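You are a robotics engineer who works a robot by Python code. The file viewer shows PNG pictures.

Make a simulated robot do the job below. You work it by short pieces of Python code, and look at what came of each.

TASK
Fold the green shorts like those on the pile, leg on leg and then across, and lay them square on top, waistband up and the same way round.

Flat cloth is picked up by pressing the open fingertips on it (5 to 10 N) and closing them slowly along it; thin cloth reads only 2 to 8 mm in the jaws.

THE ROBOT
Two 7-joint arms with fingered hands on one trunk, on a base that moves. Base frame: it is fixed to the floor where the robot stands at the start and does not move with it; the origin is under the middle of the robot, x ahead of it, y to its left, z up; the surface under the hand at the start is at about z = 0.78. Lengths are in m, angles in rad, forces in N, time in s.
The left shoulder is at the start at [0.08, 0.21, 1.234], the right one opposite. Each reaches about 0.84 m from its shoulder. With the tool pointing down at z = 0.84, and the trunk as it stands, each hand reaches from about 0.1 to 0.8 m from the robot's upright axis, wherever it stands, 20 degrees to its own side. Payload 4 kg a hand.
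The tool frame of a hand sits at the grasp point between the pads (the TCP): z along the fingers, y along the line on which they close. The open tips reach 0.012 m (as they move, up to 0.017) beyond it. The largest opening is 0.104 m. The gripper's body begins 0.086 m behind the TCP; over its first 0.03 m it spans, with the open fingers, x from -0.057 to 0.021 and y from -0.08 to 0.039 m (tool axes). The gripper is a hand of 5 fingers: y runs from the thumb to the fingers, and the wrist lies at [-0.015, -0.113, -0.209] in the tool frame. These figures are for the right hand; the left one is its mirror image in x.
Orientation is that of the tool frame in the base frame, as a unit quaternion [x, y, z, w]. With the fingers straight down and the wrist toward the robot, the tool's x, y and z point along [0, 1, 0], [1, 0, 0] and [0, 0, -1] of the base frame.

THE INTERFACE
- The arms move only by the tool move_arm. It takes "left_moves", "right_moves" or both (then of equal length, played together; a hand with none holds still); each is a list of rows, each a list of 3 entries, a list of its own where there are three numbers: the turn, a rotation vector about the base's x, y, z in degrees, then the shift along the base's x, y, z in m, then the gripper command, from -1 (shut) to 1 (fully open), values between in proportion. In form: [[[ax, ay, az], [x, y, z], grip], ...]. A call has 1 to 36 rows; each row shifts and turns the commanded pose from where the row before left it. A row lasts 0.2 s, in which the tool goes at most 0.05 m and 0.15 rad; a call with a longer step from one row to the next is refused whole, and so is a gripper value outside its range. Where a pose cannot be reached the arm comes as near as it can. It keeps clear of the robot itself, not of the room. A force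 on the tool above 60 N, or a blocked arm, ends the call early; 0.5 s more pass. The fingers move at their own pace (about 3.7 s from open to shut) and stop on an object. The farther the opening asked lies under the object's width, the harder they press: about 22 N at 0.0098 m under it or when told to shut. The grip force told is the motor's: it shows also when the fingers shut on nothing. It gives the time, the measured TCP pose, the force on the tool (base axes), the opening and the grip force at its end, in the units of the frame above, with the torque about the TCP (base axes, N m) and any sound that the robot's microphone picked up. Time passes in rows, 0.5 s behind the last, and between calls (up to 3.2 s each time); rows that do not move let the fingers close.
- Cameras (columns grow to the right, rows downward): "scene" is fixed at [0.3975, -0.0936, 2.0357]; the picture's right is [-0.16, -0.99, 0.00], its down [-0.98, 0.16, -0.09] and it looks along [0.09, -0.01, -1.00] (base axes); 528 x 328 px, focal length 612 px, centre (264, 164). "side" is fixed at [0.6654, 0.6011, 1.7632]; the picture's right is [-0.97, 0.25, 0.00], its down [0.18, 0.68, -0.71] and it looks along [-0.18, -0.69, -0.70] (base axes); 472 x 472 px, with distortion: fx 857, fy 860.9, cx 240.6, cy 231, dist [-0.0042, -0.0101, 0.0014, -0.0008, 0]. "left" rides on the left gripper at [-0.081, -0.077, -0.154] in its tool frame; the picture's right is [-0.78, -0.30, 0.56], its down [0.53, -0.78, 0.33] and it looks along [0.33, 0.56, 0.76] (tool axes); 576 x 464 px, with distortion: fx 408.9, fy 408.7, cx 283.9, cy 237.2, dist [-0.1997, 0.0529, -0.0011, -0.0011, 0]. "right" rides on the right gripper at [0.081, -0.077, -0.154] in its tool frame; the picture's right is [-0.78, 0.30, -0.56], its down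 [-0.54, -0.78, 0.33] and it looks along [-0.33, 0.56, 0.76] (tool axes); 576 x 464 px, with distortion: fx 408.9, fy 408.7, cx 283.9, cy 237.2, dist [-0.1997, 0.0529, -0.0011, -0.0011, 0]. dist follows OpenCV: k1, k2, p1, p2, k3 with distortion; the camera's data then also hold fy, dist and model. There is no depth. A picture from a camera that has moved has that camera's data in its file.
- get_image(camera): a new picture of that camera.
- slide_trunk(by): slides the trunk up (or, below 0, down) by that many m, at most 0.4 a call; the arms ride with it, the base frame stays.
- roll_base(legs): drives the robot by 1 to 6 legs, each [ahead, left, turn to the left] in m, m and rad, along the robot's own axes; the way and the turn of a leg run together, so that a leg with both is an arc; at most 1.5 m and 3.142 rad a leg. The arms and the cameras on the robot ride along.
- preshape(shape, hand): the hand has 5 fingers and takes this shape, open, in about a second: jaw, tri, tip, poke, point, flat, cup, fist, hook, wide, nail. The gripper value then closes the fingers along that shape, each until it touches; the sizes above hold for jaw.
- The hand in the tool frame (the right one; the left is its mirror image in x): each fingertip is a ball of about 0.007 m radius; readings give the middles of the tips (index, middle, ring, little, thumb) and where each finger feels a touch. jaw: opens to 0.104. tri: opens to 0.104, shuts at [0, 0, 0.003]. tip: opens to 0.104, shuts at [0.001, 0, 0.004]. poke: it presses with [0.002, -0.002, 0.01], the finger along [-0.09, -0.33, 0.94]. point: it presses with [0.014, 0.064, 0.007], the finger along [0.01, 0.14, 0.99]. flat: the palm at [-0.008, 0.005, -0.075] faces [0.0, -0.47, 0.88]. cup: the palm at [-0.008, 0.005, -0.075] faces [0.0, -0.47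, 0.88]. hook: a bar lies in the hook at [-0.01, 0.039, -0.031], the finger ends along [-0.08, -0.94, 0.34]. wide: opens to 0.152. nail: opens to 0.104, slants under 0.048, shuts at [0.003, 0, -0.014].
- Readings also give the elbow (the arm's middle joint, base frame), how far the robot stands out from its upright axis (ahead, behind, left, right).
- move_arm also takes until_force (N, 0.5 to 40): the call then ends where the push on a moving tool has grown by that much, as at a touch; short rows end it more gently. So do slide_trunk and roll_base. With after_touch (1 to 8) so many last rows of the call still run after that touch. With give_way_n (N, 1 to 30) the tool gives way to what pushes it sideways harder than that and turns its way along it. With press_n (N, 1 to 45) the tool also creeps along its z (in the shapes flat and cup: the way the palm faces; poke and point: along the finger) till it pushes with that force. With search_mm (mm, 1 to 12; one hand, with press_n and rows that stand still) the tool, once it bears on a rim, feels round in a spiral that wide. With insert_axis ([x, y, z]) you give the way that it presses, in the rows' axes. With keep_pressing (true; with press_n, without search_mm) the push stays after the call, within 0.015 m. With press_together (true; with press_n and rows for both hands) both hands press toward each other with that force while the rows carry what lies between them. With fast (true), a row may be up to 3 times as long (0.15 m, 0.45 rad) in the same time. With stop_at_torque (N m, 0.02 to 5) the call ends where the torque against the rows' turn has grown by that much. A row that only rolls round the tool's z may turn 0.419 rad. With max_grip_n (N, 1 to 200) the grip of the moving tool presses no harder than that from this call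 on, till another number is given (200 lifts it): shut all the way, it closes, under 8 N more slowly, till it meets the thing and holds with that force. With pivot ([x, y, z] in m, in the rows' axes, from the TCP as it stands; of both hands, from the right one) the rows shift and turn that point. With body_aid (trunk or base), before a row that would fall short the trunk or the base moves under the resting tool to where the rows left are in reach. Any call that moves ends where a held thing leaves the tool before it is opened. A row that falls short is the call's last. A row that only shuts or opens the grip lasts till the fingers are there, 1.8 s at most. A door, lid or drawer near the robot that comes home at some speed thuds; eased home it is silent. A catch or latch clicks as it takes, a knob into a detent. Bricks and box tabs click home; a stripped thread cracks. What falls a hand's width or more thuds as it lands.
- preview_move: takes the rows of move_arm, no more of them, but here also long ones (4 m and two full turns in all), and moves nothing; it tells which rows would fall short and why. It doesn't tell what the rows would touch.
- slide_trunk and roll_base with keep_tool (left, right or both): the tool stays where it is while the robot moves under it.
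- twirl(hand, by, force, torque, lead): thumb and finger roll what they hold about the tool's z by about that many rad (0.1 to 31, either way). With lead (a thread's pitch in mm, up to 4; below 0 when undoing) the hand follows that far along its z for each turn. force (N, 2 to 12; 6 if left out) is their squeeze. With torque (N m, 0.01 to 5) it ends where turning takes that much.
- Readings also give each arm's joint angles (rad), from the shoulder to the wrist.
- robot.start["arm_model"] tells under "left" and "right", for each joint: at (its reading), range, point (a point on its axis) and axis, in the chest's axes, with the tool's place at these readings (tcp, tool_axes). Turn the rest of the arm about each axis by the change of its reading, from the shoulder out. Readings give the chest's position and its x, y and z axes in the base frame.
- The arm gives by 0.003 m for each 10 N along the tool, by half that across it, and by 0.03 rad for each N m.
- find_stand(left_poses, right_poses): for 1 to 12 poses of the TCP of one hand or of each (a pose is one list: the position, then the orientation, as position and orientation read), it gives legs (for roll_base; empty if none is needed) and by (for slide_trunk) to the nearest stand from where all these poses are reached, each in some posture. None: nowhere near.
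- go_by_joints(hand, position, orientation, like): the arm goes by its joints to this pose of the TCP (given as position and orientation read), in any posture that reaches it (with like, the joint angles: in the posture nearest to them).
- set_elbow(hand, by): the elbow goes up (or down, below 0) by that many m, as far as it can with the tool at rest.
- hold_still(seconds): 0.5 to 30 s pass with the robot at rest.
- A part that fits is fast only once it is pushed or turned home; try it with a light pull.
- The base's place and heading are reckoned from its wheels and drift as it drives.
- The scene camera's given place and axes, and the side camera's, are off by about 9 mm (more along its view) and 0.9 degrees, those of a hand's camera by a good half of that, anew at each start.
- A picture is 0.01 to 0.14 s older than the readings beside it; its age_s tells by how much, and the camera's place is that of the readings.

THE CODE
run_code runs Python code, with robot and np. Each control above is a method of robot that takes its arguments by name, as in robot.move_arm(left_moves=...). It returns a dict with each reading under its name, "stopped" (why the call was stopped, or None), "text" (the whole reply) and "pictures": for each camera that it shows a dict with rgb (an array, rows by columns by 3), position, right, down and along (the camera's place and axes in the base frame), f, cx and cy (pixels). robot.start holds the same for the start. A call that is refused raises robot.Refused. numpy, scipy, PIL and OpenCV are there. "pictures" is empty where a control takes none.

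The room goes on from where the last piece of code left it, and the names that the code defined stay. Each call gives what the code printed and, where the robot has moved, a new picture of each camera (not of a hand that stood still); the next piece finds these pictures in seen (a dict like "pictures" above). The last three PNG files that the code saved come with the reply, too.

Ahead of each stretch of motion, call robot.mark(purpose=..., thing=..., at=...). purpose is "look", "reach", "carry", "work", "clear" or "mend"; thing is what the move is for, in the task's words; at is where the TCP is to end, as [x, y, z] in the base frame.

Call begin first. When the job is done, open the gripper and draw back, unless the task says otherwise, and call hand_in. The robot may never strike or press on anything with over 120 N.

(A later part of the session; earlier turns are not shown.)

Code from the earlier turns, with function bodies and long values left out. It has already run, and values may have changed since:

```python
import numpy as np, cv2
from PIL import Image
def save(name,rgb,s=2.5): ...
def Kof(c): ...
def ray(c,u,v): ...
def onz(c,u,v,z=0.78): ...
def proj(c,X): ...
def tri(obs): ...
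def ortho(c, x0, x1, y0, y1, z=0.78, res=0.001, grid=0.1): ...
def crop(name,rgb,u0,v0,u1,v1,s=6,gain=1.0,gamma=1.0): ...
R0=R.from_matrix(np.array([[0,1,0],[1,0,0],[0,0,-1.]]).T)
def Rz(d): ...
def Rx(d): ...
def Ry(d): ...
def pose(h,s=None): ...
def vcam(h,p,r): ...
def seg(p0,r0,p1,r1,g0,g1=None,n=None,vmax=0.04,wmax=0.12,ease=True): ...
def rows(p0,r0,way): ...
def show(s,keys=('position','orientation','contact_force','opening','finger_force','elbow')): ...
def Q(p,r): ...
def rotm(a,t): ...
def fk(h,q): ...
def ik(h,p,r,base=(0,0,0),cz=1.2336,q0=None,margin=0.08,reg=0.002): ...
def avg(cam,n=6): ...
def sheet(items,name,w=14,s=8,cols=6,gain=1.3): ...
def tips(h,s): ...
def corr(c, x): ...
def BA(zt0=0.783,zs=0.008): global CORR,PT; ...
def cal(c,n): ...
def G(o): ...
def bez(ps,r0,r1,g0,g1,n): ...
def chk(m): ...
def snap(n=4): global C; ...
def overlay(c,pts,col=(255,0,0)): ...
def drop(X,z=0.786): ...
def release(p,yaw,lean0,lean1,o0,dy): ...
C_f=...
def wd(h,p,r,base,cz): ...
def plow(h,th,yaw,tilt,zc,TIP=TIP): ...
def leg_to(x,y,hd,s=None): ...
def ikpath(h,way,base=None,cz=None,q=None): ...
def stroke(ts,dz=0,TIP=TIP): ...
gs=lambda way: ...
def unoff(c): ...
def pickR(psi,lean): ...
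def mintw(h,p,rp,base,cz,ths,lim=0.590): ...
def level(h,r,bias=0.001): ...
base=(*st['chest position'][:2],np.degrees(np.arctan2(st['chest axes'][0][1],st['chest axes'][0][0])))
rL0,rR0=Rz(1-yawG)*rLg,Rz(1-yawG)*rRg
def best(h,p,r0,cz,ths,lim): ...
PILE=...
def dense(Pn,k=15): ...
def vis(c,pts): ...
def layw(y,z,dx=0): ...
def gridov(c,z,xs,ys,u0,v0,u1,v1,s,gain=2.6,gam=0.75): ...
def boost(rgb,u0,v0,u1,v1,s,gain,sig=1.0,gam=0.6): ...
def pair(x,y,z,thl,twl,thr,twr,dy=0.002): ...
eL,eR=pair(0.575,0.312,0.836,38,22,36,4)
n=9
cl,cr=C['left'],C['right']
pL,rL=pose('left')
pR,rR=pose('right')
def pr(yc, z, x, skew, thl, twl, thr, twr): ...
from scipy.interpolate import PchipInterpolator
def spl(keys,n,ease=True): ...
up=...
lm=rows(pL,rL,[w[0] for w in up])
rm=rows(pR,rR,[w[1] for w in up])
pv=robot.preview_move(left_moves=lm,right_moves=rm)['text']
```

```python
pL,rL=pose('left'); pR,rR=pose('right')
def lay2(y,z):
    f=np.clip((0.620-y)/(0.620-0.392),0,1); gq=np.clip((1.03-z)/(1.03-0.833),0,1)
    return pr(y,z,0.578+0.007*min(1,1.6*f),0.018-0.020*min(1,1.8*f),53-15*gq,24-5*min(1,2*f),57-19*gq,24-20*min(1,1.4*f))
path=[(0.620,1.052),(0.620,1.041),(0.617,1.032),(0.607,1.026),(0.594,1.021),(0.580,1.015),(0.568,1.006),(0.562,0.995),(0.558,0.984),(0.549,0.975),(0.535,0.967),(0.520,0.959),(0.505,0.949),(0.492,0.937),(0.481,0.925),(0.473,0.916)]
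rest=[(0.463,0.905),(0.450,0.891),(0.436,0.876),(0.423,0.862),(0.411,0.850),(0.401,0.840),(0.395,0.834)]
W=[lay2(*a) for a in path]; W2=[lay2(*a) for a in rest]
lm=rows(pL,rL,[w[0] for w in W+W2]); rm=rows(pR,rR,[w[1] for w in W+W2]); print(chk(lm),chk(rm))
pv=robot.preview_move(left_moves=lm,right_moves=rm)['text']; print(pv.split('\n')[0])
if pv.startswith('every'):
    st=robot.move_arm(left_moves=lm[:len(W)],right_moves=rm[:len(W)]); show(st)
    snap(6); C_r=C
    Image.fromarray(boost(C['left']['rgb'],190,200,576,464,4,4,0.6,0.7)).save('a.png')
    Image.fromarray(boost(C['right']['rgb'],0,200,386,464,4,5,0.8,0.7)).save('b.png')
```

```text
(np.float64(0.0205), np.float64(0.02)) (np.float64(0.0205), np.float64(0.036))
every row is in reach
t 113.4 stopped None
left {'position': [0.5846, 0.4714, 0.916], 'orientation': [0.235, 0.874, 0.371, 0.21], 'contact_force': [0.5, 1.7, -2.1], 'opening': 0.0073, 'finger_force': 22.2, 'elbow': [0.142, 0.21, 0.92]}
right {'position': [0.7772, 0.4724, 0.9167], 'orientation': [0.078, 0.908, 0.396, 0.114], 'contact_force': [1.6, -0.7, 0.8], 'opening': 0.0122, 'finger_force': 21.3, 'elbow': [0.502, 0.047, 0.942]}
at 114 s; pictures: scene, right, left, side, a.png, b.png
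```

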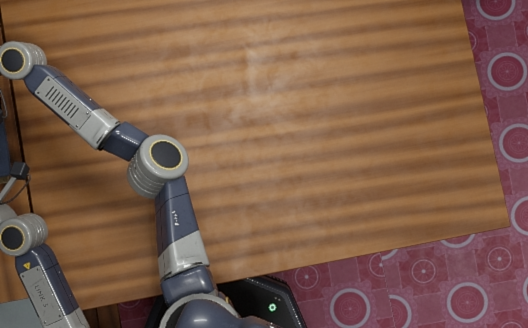

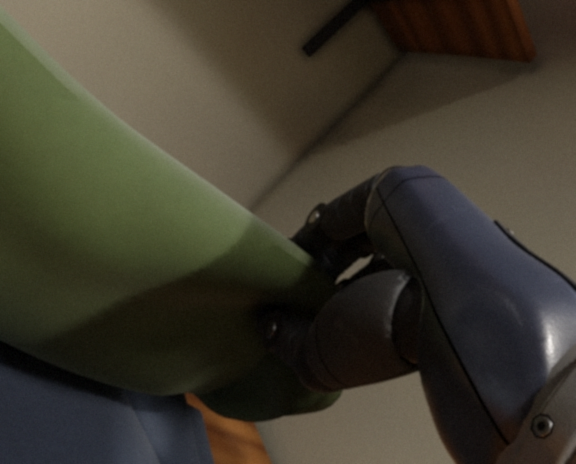

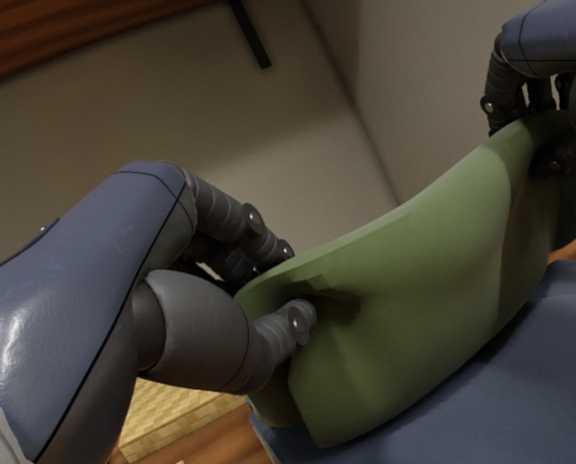

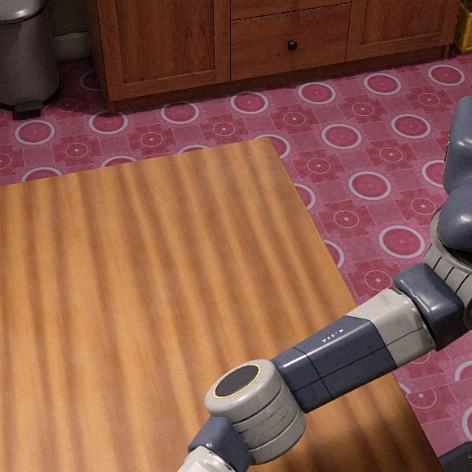

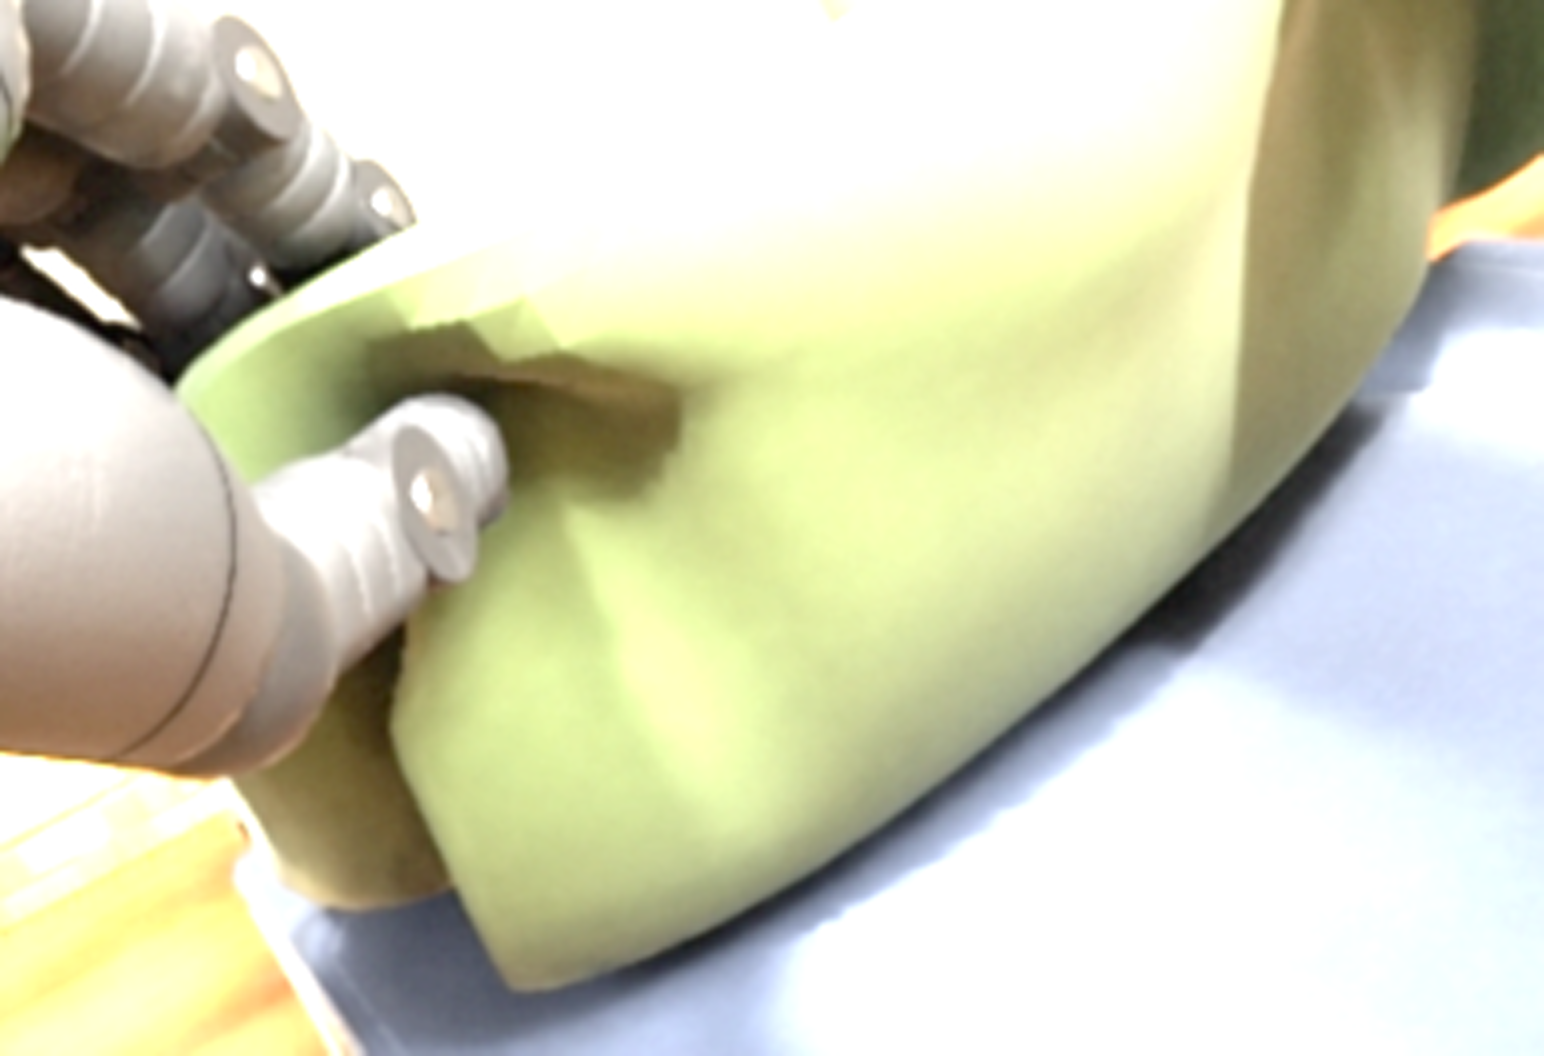

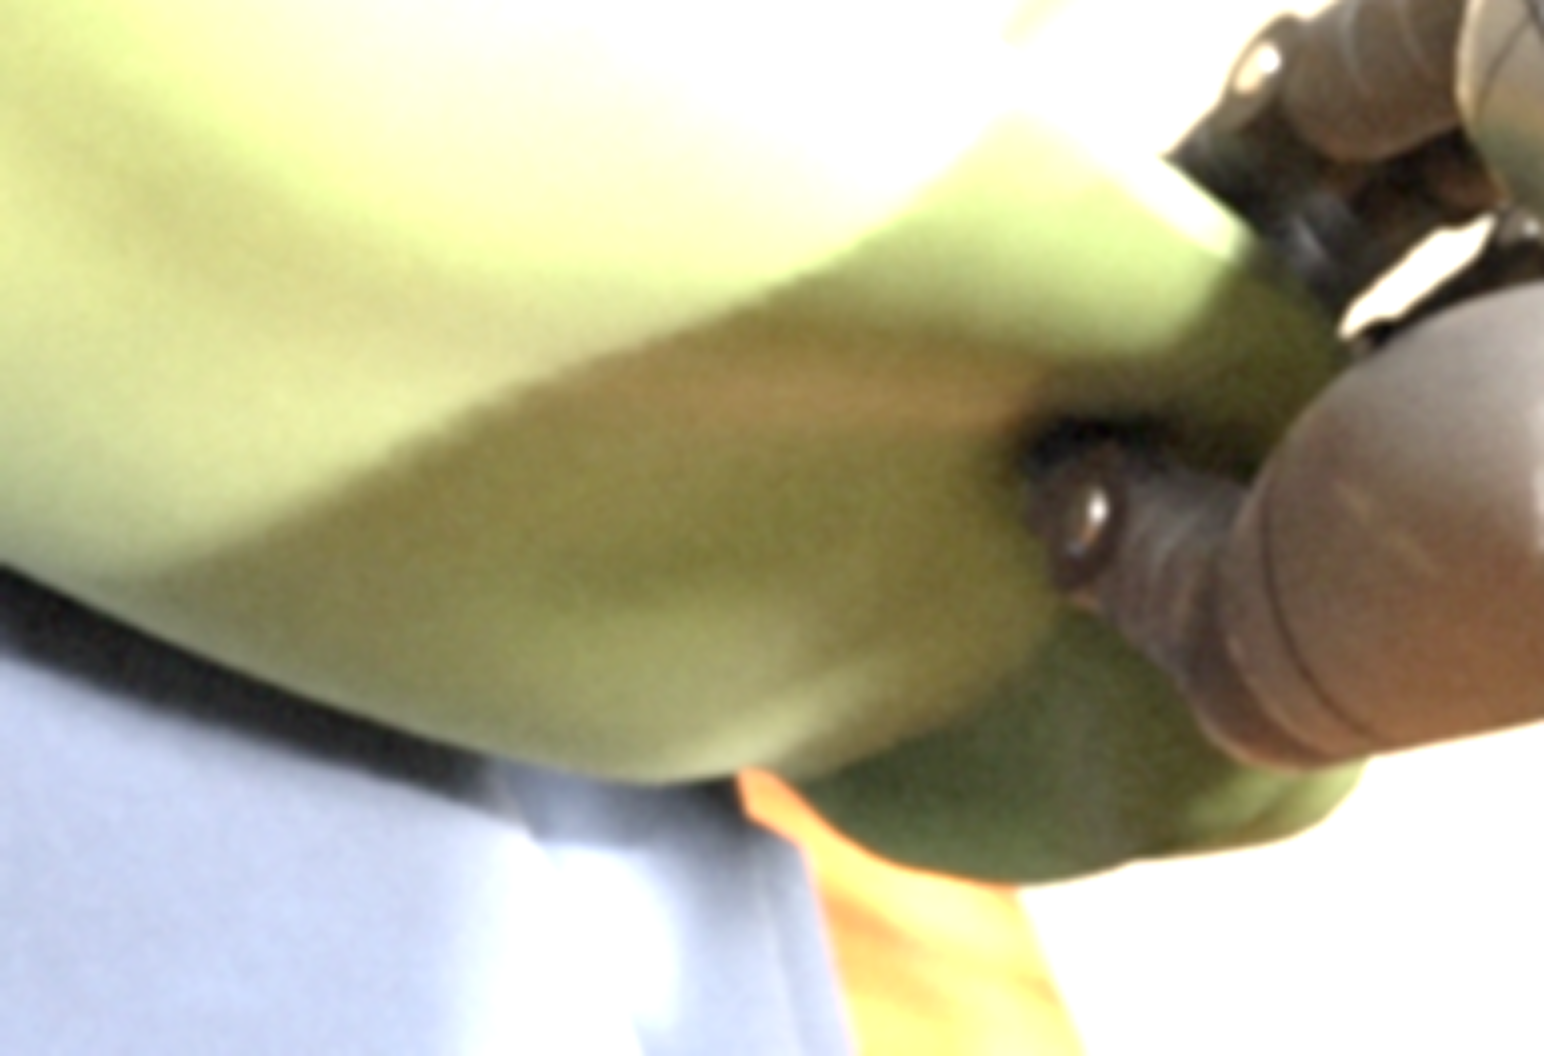

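```python
pL,rL=pose('left'); pR,rR=pose('right')
lm=rows(pL,rL,[w[0] for w in W2]); rm=rows(pR,rR,[w[1] for w in W2])
st=robot.move_arm(left_moves=lm,right_moves=rm); show(st)
snap(6); C_s=C
Image.fromarray(boost(C['left']['rgb'],150,90,576,464,3.5,2.0,0.4,0.9)).save('a.png')
Image.fromarray(boost(C['right']['rgb'],0,0,400,464,3,2.3,0.5,0.9)).save('b.png')
```

```text
t 115.3 stopped None
left {'position': [0.5845, 0.3947, 0.8348], 'orientation': [0.228, 0.895, 0.325, 0.205], 'contact_force': [0.2, 2.1, -1.4], 'opening': 0.007, 'finger_force': 22.1, 'elbow': [0.132, 0.187, 0.905]}
right {'position': [0.7785, 0.3962, 0.8343], 'orientation': [0.058, 0.935, 0.335, 0.101], 'contact_force': [1.3, 0.4, 2.3], 'opening': 0.0122, 'finger_force': 22.3, 'elbow': [0.495, -0.001, 0.916]}
at 115 s; pictures: scene, right, left, side, a.png, b.png
```

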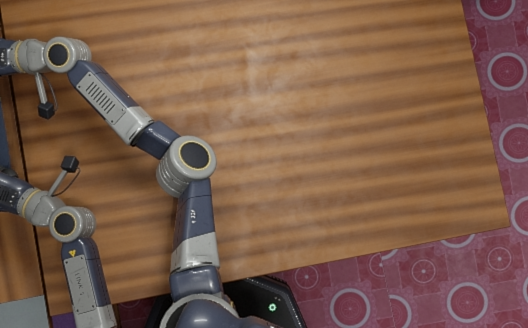

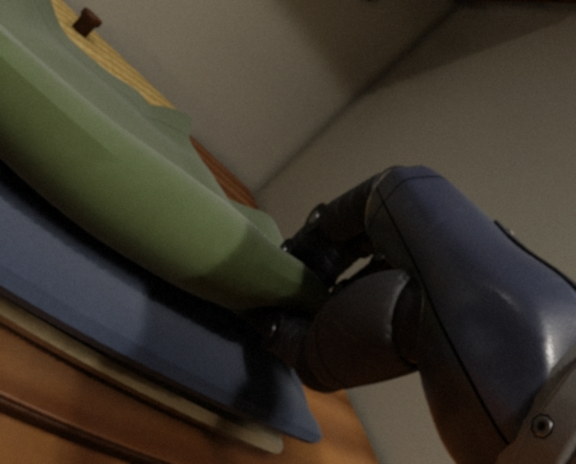

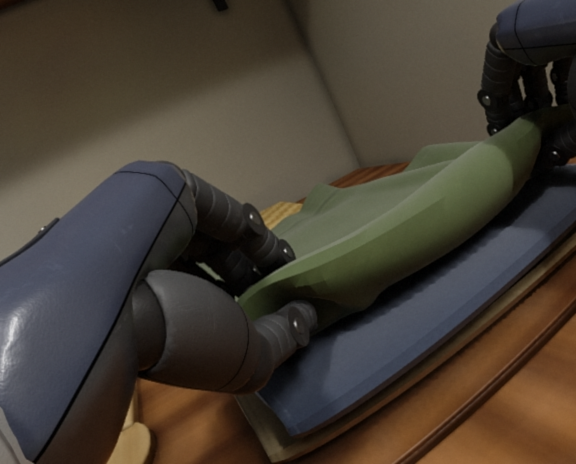

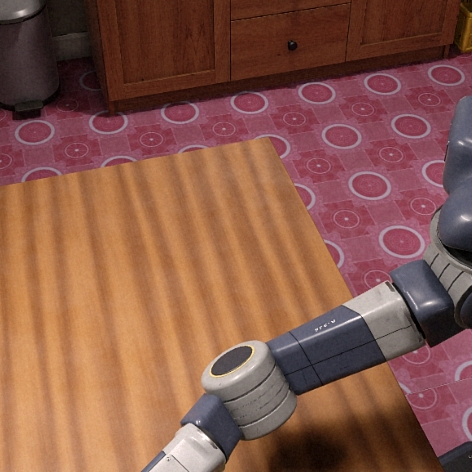

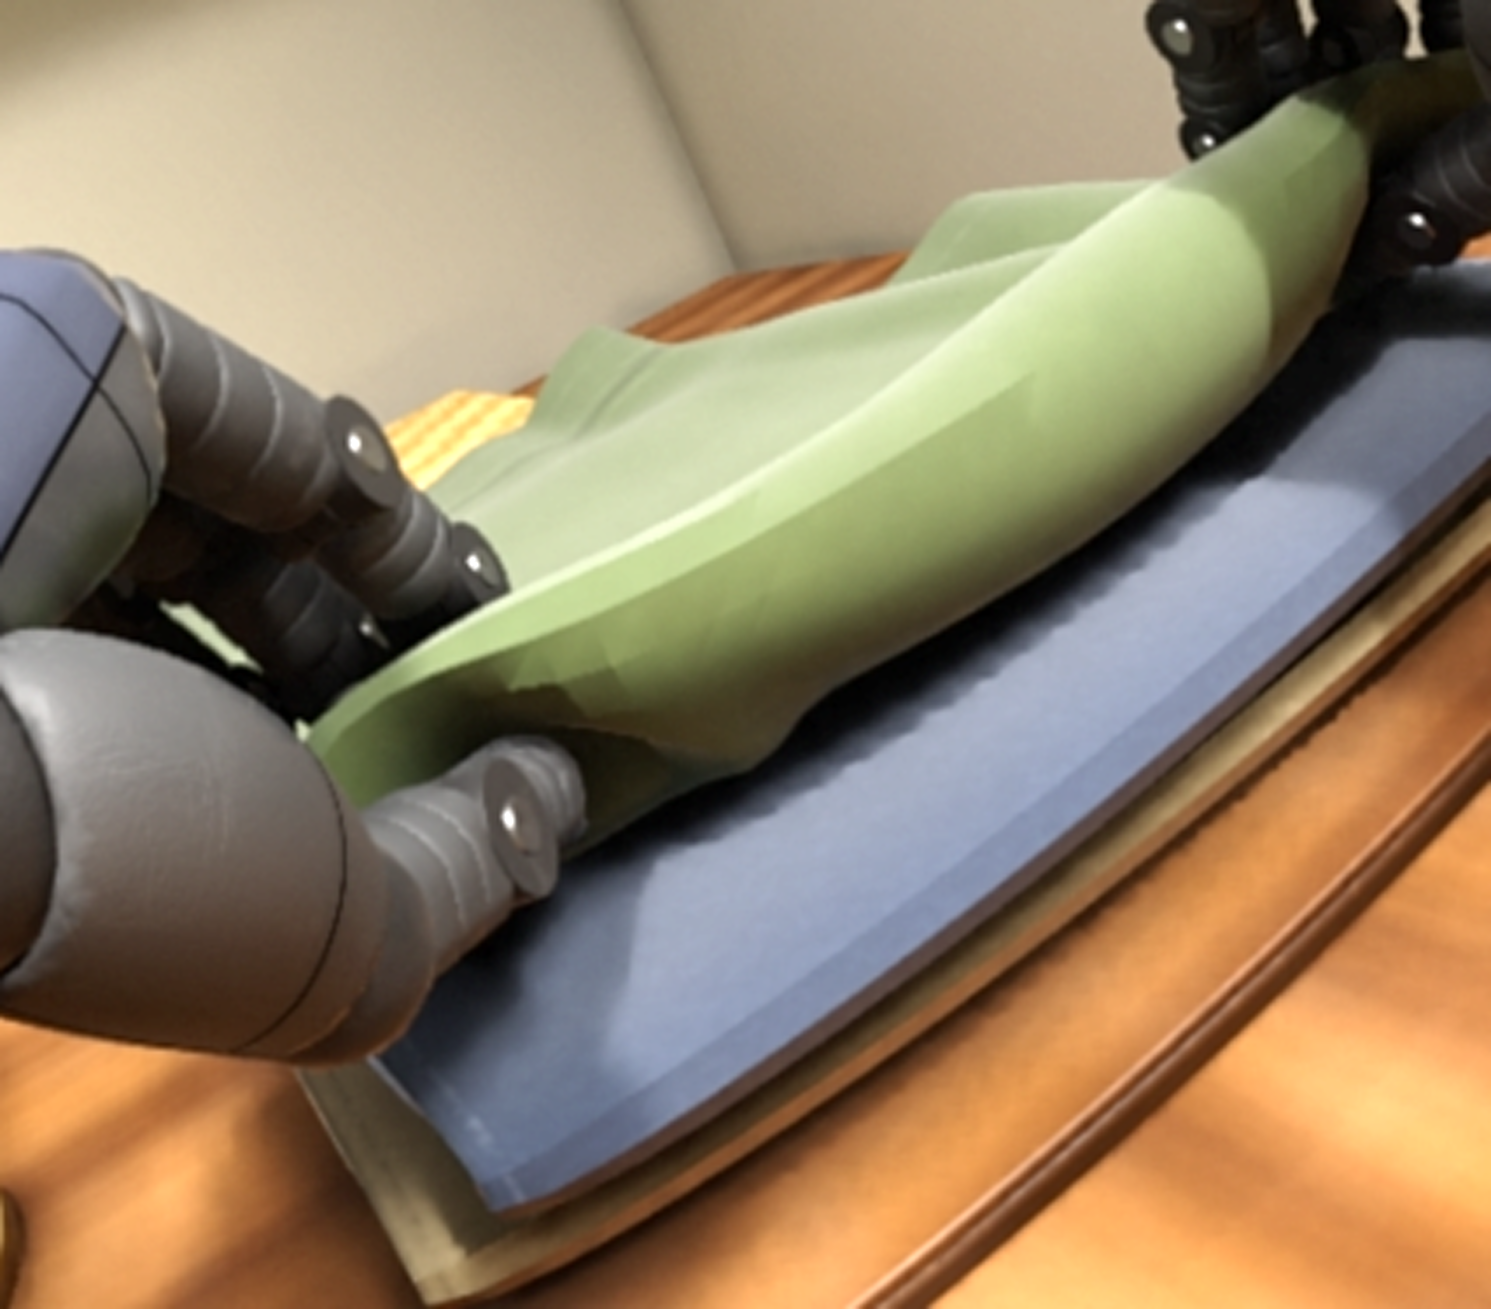

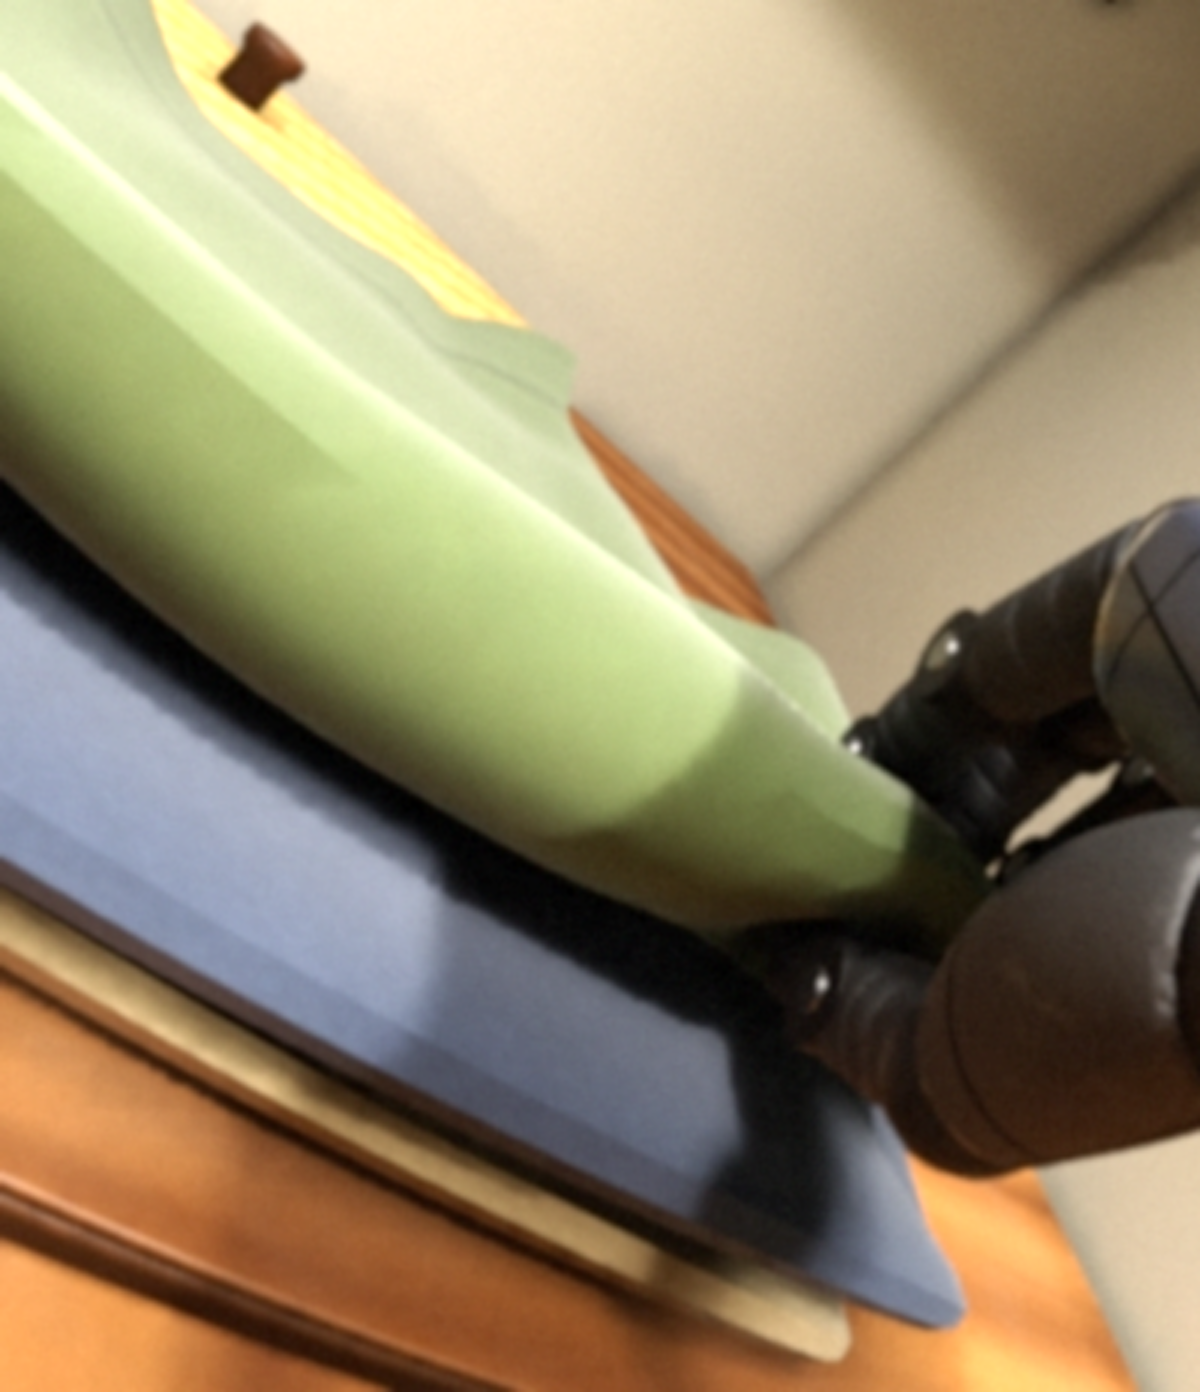

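```python
cl,cr=C['left'],C['right']
print('waist far corner',tri([(cl,320.6,183.4),(cr,191.7,118.7)]))
print('seam far end',tri([(cl,150+675/3.5,90+345/3.5),(cr,568/3,408/3)]))
print('hem peak',tri([(cl,428.6,145.7),(cr,265,212)]))
print('hem foot',tri([(cl,150+895/3.5,90+278/3.5),(cr,690/3,598/3)]))
for a in [(428.6,145.7),(450,142),(478,141)]:
    r=ray(cl,*a); print('L',a,[(cl['position']+r*(y-cl['position'][1])/r[1]).round(3) for y in (0.48,0.52,0.55)])
print('blue edge',[onz(cl,*a,0.803) for a in [(294,436),(450,322)]],onz(cr,80,338,0.803),onz(cr,318,441,0.80))
print(st['left_fingertips'],st['right_fingertips'])
print(tips('left',st),tips('right',st))
```

```text
waist far corner (array([0.7358, 0.6414, 0.8403]), [0.0012508181754690745, 0.001250818175469195])
seam far end (array([0.7356, 0.595 , 0.8336]), [0.0019078846072026136, 0.0019078846072023213])
hem peak (array([0.8052, 0.5319, 0.8416]), [2.342574126632609e-05, 2.342574126615536e-05])
hem foot (array([0.786 , 0.5534, 0.8266]), [0.0004003037335706222, 0.000400303733570688])
L (428.6, 145.7) [array([0.762, 0.48 , 0.854]), array([0.795, 0.52 , 0.844]), array([0.82 , 0.55 , 0.837])]
L (450, 142) [array([0.784, 0.48 , 0.848]), array([0.821, 0.52 , 0.837]), array([0.849, 0.55 , 0.83 ])]
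L (478, 141) [array([0.815, 0.48 , 0.836]), array([0.856, 0.52 , 0.824]), array([0.887, 0.55 , 0.815])]
blue edge [array([0.5578, 0.3633, 0.803 ]), array([0.6442, 0.3633, 0.803 ])] [0.7012 0.3551 0.803 ] [0.8377 0.3656 0.8   ]
[[-0.0075, 0.0151, 0.0047], [0.0118, 0.012, 0.004], [0.0287, 0.0093, -0.0007], [0.042, 0.0082, -0.0124], [-0.0043, -0.0021, 0.0005]] [[0.0052, 0.016, 0.004], [-0.0103, 0.0152, 0.0041], [-0.0279, 0.0106, 0.0014], [-0.0424, 0.0116, -0.0116], [0.0022, -0.0053, -0.0001]]
[[0.5972 0.4033 0.8433]
 [0.5803 0.4113 0.8375]
 [0.5634 0.4163 0.8353]
 [0.5463 0.417  0.8399]
 [0.5877 0.3912 0.834 ]] [[0.775  0.4119 0.8407]
 [0.7901 0.4086 0.8424]
 [0.8064 0.4003 0.8442]
 [0.8176 0.3905 0.8568]
 [0.7761 0.3925 0.8307]]
at 115 s; pictures: none, as the robot has not moved
```

```python
pL,rL=pose('left'); pR,rR=pose('right')
def letgo(p,r,o0,back):
    th=lambda o: np.array([0,-(o/2+0.005),0.001])
    t0=p+r.apply(th(o0)); way=[]
    steps=[(0.004,-0.005,None),(0.007,-0.010,None)]+[(0.007+d,-0.011,1) for d in (0,0,0.001,0.003,0.007,0.013,0.021,0.031,0.043,0.056,0.070)]
    o=o0
    for d,dz,op in steps:
        if op: o=min(o+0.0055,0.07)
        way.append((t0+np.array([back[0]*d,back[1]*d,dz])-r.apply(th(o)),r,G(o+0.004) if op else -1))
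    return way
wl=letgo(pL,rL,0.007,(-0.3,-0.95)); wr=letgo(pR,rR,0.012,(-0.1,-1.0))
print(wl[-1][0],wr[-1][0])
cand=[((0.47,0.33,1.00),Rz(35)*Ry(-22)*R0,(0.62,0.25,1.00),Rz(55)*Ry(-22)*R0),((0.50,0.36,1.02),Rz(45)*Ry(-18)*R0,(0.67,0.28,1.00),Rz(55)*Ry(-20)*R0)]
ims=[]
for a,ra,b,rb in cand:
    row=[]
    for h,p,r in (('left',a,ra),('right',b,rb)):
        c=vcam(h,np.array(p),r); c['rgb']=C_f[h]['rgb']; row.append(cv2.resize(overlay(c,vis(c,dense(PILE))),None,fx=0.5,fy=0.5)); print(h,c['position'],wd(h,p,r,base,1.04))
        ikpath(h,[(np.array(p),r)],base)
    ims.append(np.hstack(row))
Image.fromarray(np.vstack(ims)).save('a.png')
```

```text
[0.5697 0.3423 0.8442] [0.772  0.3415 0.8418]
left [0.4108 0.1895 1.1139] 0.4580283932164337
left 0 [-1.36  1.29  0.64  1.28 -0.96 -1.27  0.08] 0.0 0.0 elb [0.129 0.119 0.943] wr [0.311 0.237 1.152]
right [0.4798 0.191  1.116 ] 0.33584399398943326
right 0 [ 1.48  1.36 -0.94  1.82  1.23 -1.23  0.25] 0.0 0.0 elb [ 0.474 -0.141  0.967] wr [0.527 0.091 1.152]
left [0.4719 0.2172 1.1426] 0.5211747287068924
left 0 [-1.32  1.55  0.85  0.91 -1.36 -1.19  0.31] 0.0 0.0 elb [0.147 0.123 1.022] wr [0.367 0.249 1.184]
right [0.5321 0.2244 1.1204] 0.3956714635335603
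right 0 [ 1.39  1.5  -1.07  1.57  1.31 -1.1   0.19] 0.0 0.0 elb [ 0.493 -0.122  1.011] wr [0.58  0.125 1.158]
at 115 s; pictures: a.png
```

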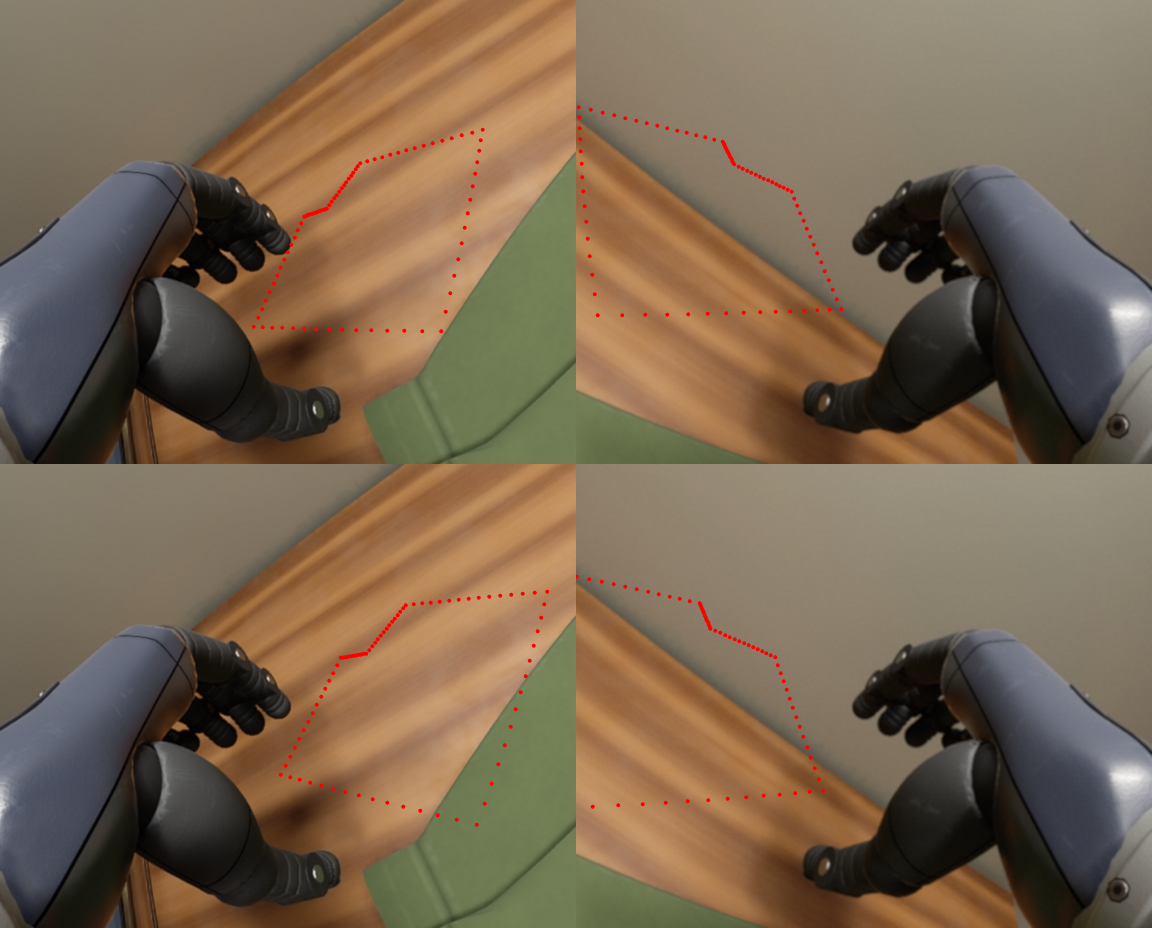

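```python
lm=rows(pL,rL,wl); rm=rows(pR,rR,wr); print(chk(lm),chk(rm),[round(float(wd('left',p,r,base,1.04)),3) for p,r,g in wl])
pv=robot.preview_move(left_moves=lm,right_moves=rm)['text']; print(pv)
if pv.startswith('every'):
    robot.mark(purpose='clear',thing='the folded green shorts on the pile',at=wr[-1][0].tolist())
    st=robot.move_arm(left_moves=lm,right_moves=rm); show(st)
    snap(4); C_t=C
    Image.fromarray(boost(C['left']['rgb'],150,90,576,464,3.5,2.0,0.4,0.9)).save('a.png')
    Image.fromarray(boost(C['right']['rgb'],0,0,400,464,3,2.3,0.5,0.9)).save('b.png')
```

```text
(np.float64(0.0121), np.float64(0.0)) (np.float64(0.013), np.float64(0.0)) [0.583, 0.584, 0.584, 0.584, 0.584, 0.584, 0.583, 0.582, 0.58, 0.578, 0.575, 0.572, 0.57]
every row is in reach
left fingertips at the last pose, as now bent (base frame): [[0.583, 0.351, 0.852], [0.566, 0.359, 0.846], [0.55, 0.363, 0.844], [0.532, 0.364, 0.848], [0.574, 0.338, 0.842]]
right fingertips at the last pose, as now bent (base frame): [[0.768, 0.357, 0.848], [0.785, 0.353, 0.85], [0.8, 0.345, 0.852], [0.811, 0.335, 0.865], [0.77, 0.337, 0.838]]
t 118.5 stopped None
left {'position': [0.5698, 0.3417, 0.844], 'orientation': [0.227, 0.896, 0.321, 0.206], 'contact_force': [1.6, 1.0, -1.2], 'opening': 0.0713, 'finger_force': 0.2, 'elbow': [0.116, 0.148, 0.894]}
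right {'position': [0.7716, 0.3411, 0.8424], 'orientation': [0.058, 0.935, 0.335, 0.101], 'contact_force': [1.6, -0.6, 1.2], 'opening': 0.0726, 'finger_force': 0.1, 'elbow': [0.486, -0.051, 0.908]}
at 119 s; pictures: scene, right, left, side, a.png, b.png
```

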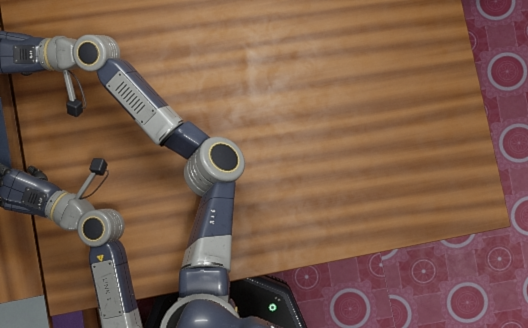

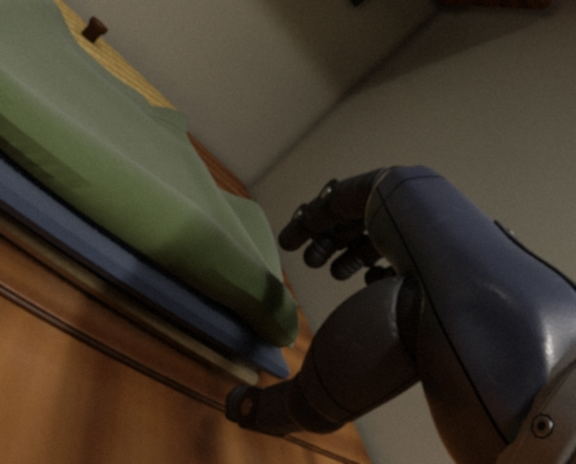

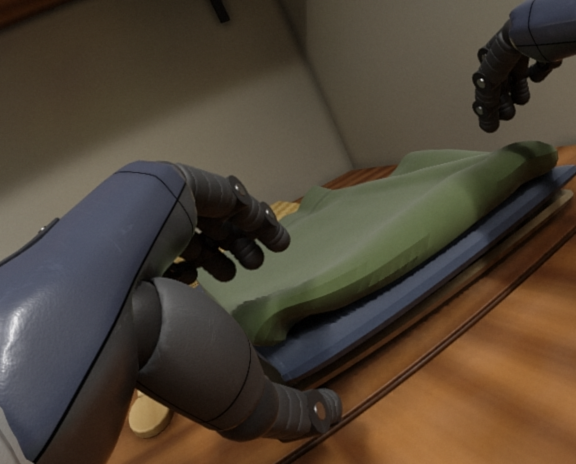

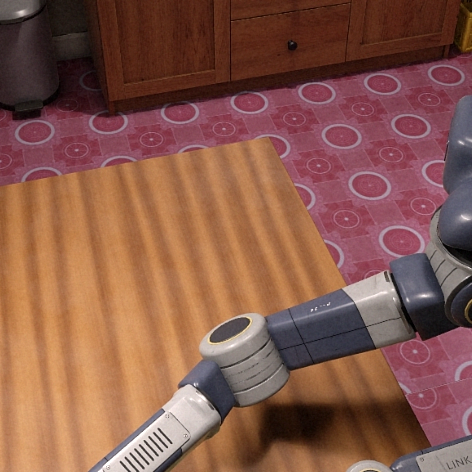

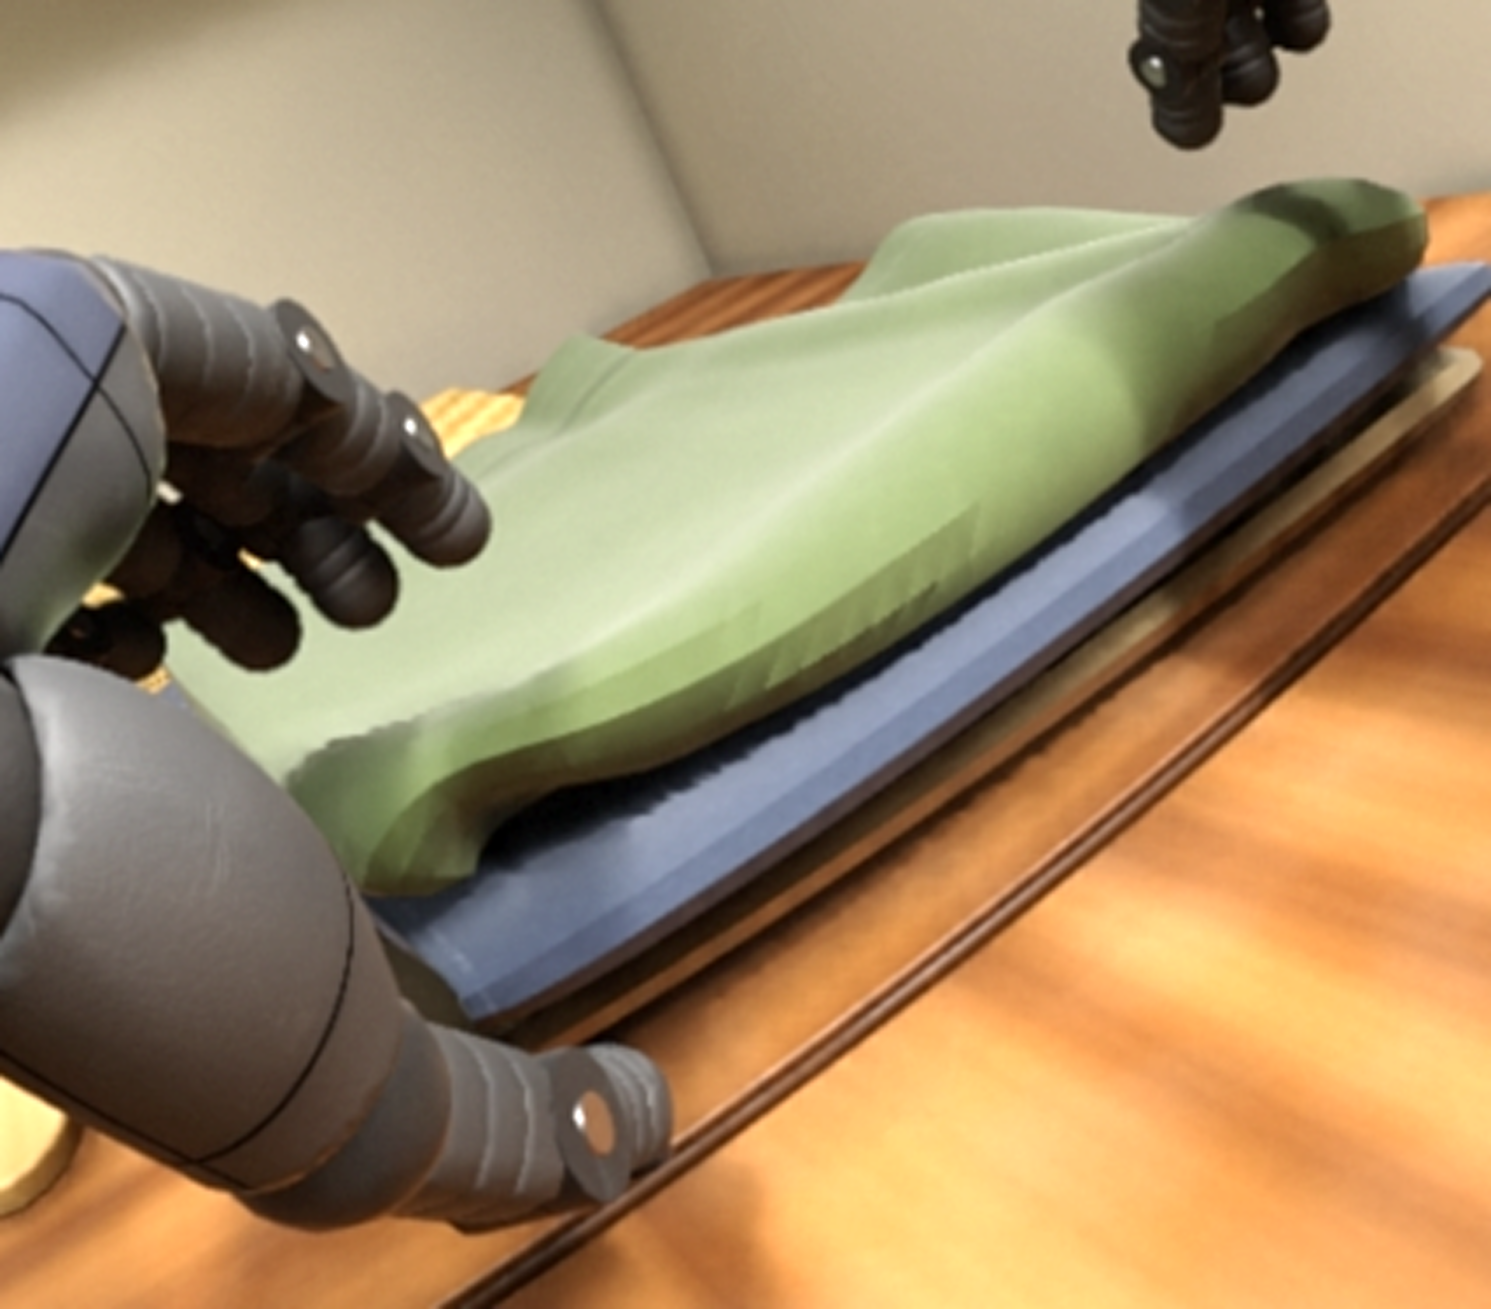

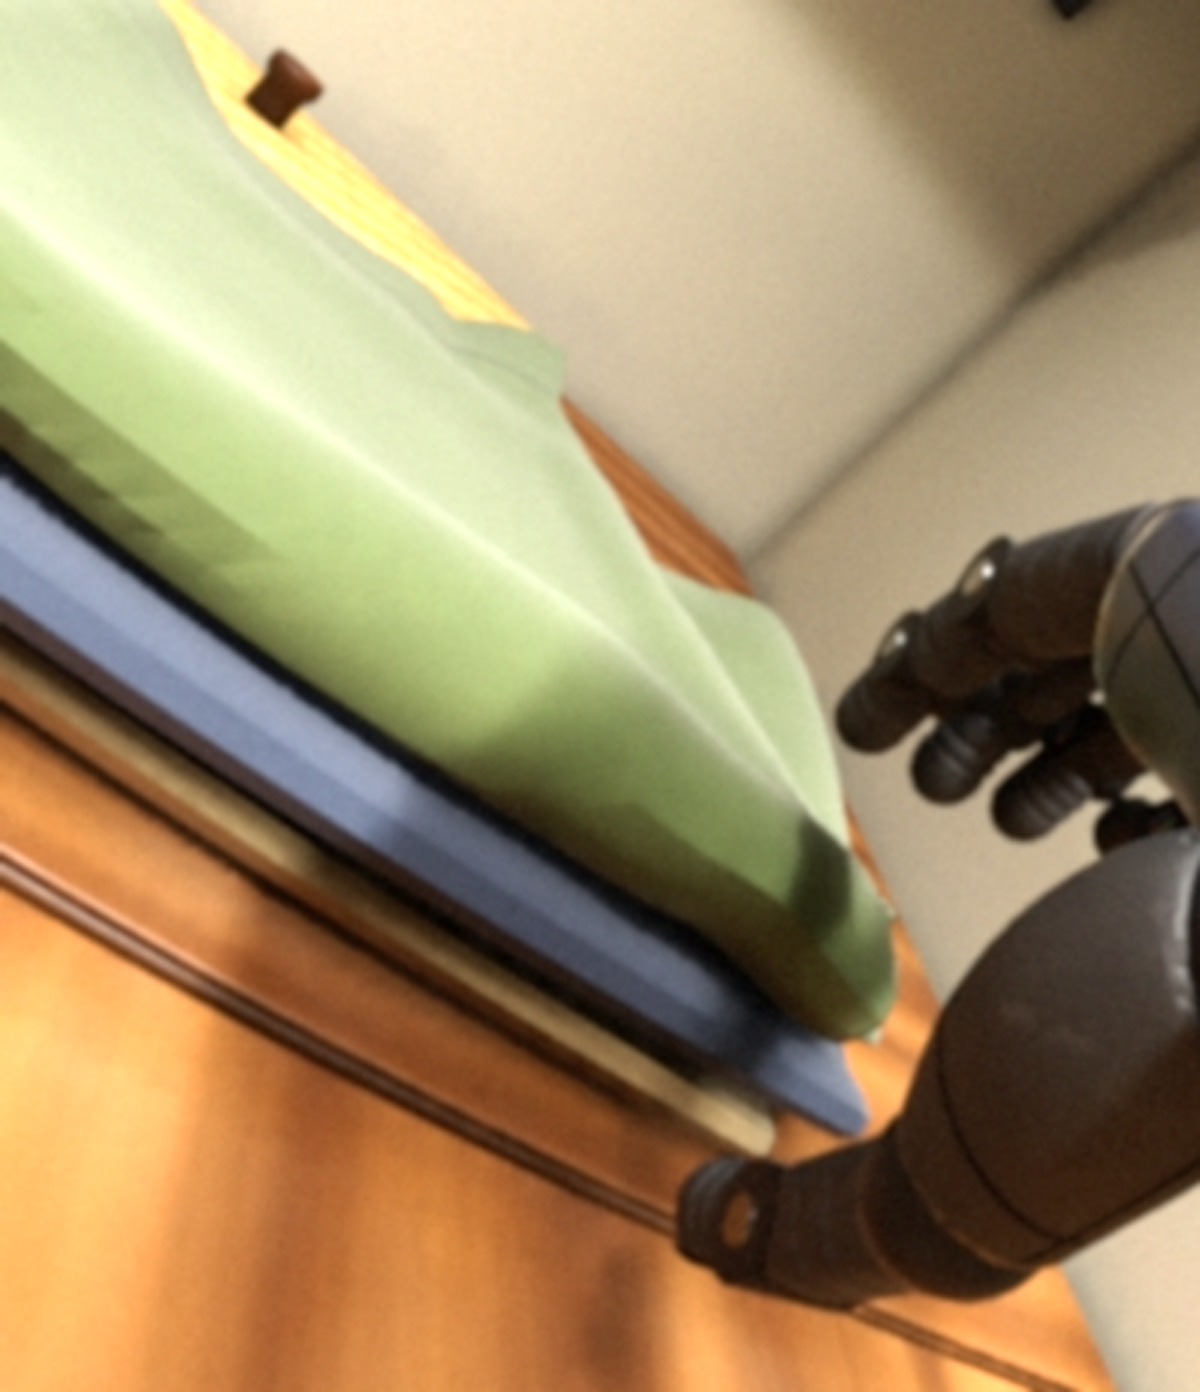

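```python
pL,rL=pose('left'); pR,rR=pose('right')
aL,arL=np.array([0.485,0.355,1.02]),Rz(42)*Ry(-19)*R0; aR,arR=np.array([0.70,0.31,1.005]),Rz(55)*Ry(-19)*R0
n=11
lm=rows(pL,rL,bez([pL,[0.555,0.325,0.93],aL],rL,arL,G(0.072),1,n)); rm=rows(pR,rR,bez([pR,[0.76,0.315,0.92],aR],rR,arR,G(0.072),1,n))
pv=robot.preview_move(left_moves=lm,right_moves=rm)['text']; print(pv.split('\n')[0],chk(lm),chk(rm))
if pv.startswith('every'):
    robot.mark(purpose='clear',thing='the folded green shorts on the pile',at=aR.tolist())
    st=robot.move_arm(left_moves=lm,right_moves=rm); show(st)
    snap(6); C_u=C
    ims=[np.clip(ortho(C[h],0.45,0.95,0.28,0.75,z=0.812,res=0.0006,grid=0.05)*1.7,0,255).astype(np.uint8) for h in ('left','right')]
    Image.fromarray(np.hstack(ims)).save('o.png')
```

```text
every row is in reach (np.float64(0.0226), np.float64(0.064)) (np.float64(0.0206), np.float64(0.069))
t 122.2 stopped None
left {'position': [0.4854, 0.3553, 1.0199], 'orientation': [0.402, 0.901, 0.15, 0.067], 'contact_force': [0.3, 0.0, -0.2], 'opening': 0.0983, 'finger_force': 0.1, 'elbow': [0.134, 0.092, 1.032]}
right {'position': [0.7008, 0.3095, 1.0049], 'orientation': [0.298, 0.941, 0.155, 0.05], 'contact_force': [0.8, -1.2, 0.1], 'opening': 0.098, 'finger_force': 0.1, 'elbow': [0.498, -0.108, 1.081]}
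at 127 s; pictures: scene, right, left, side, o.png
```

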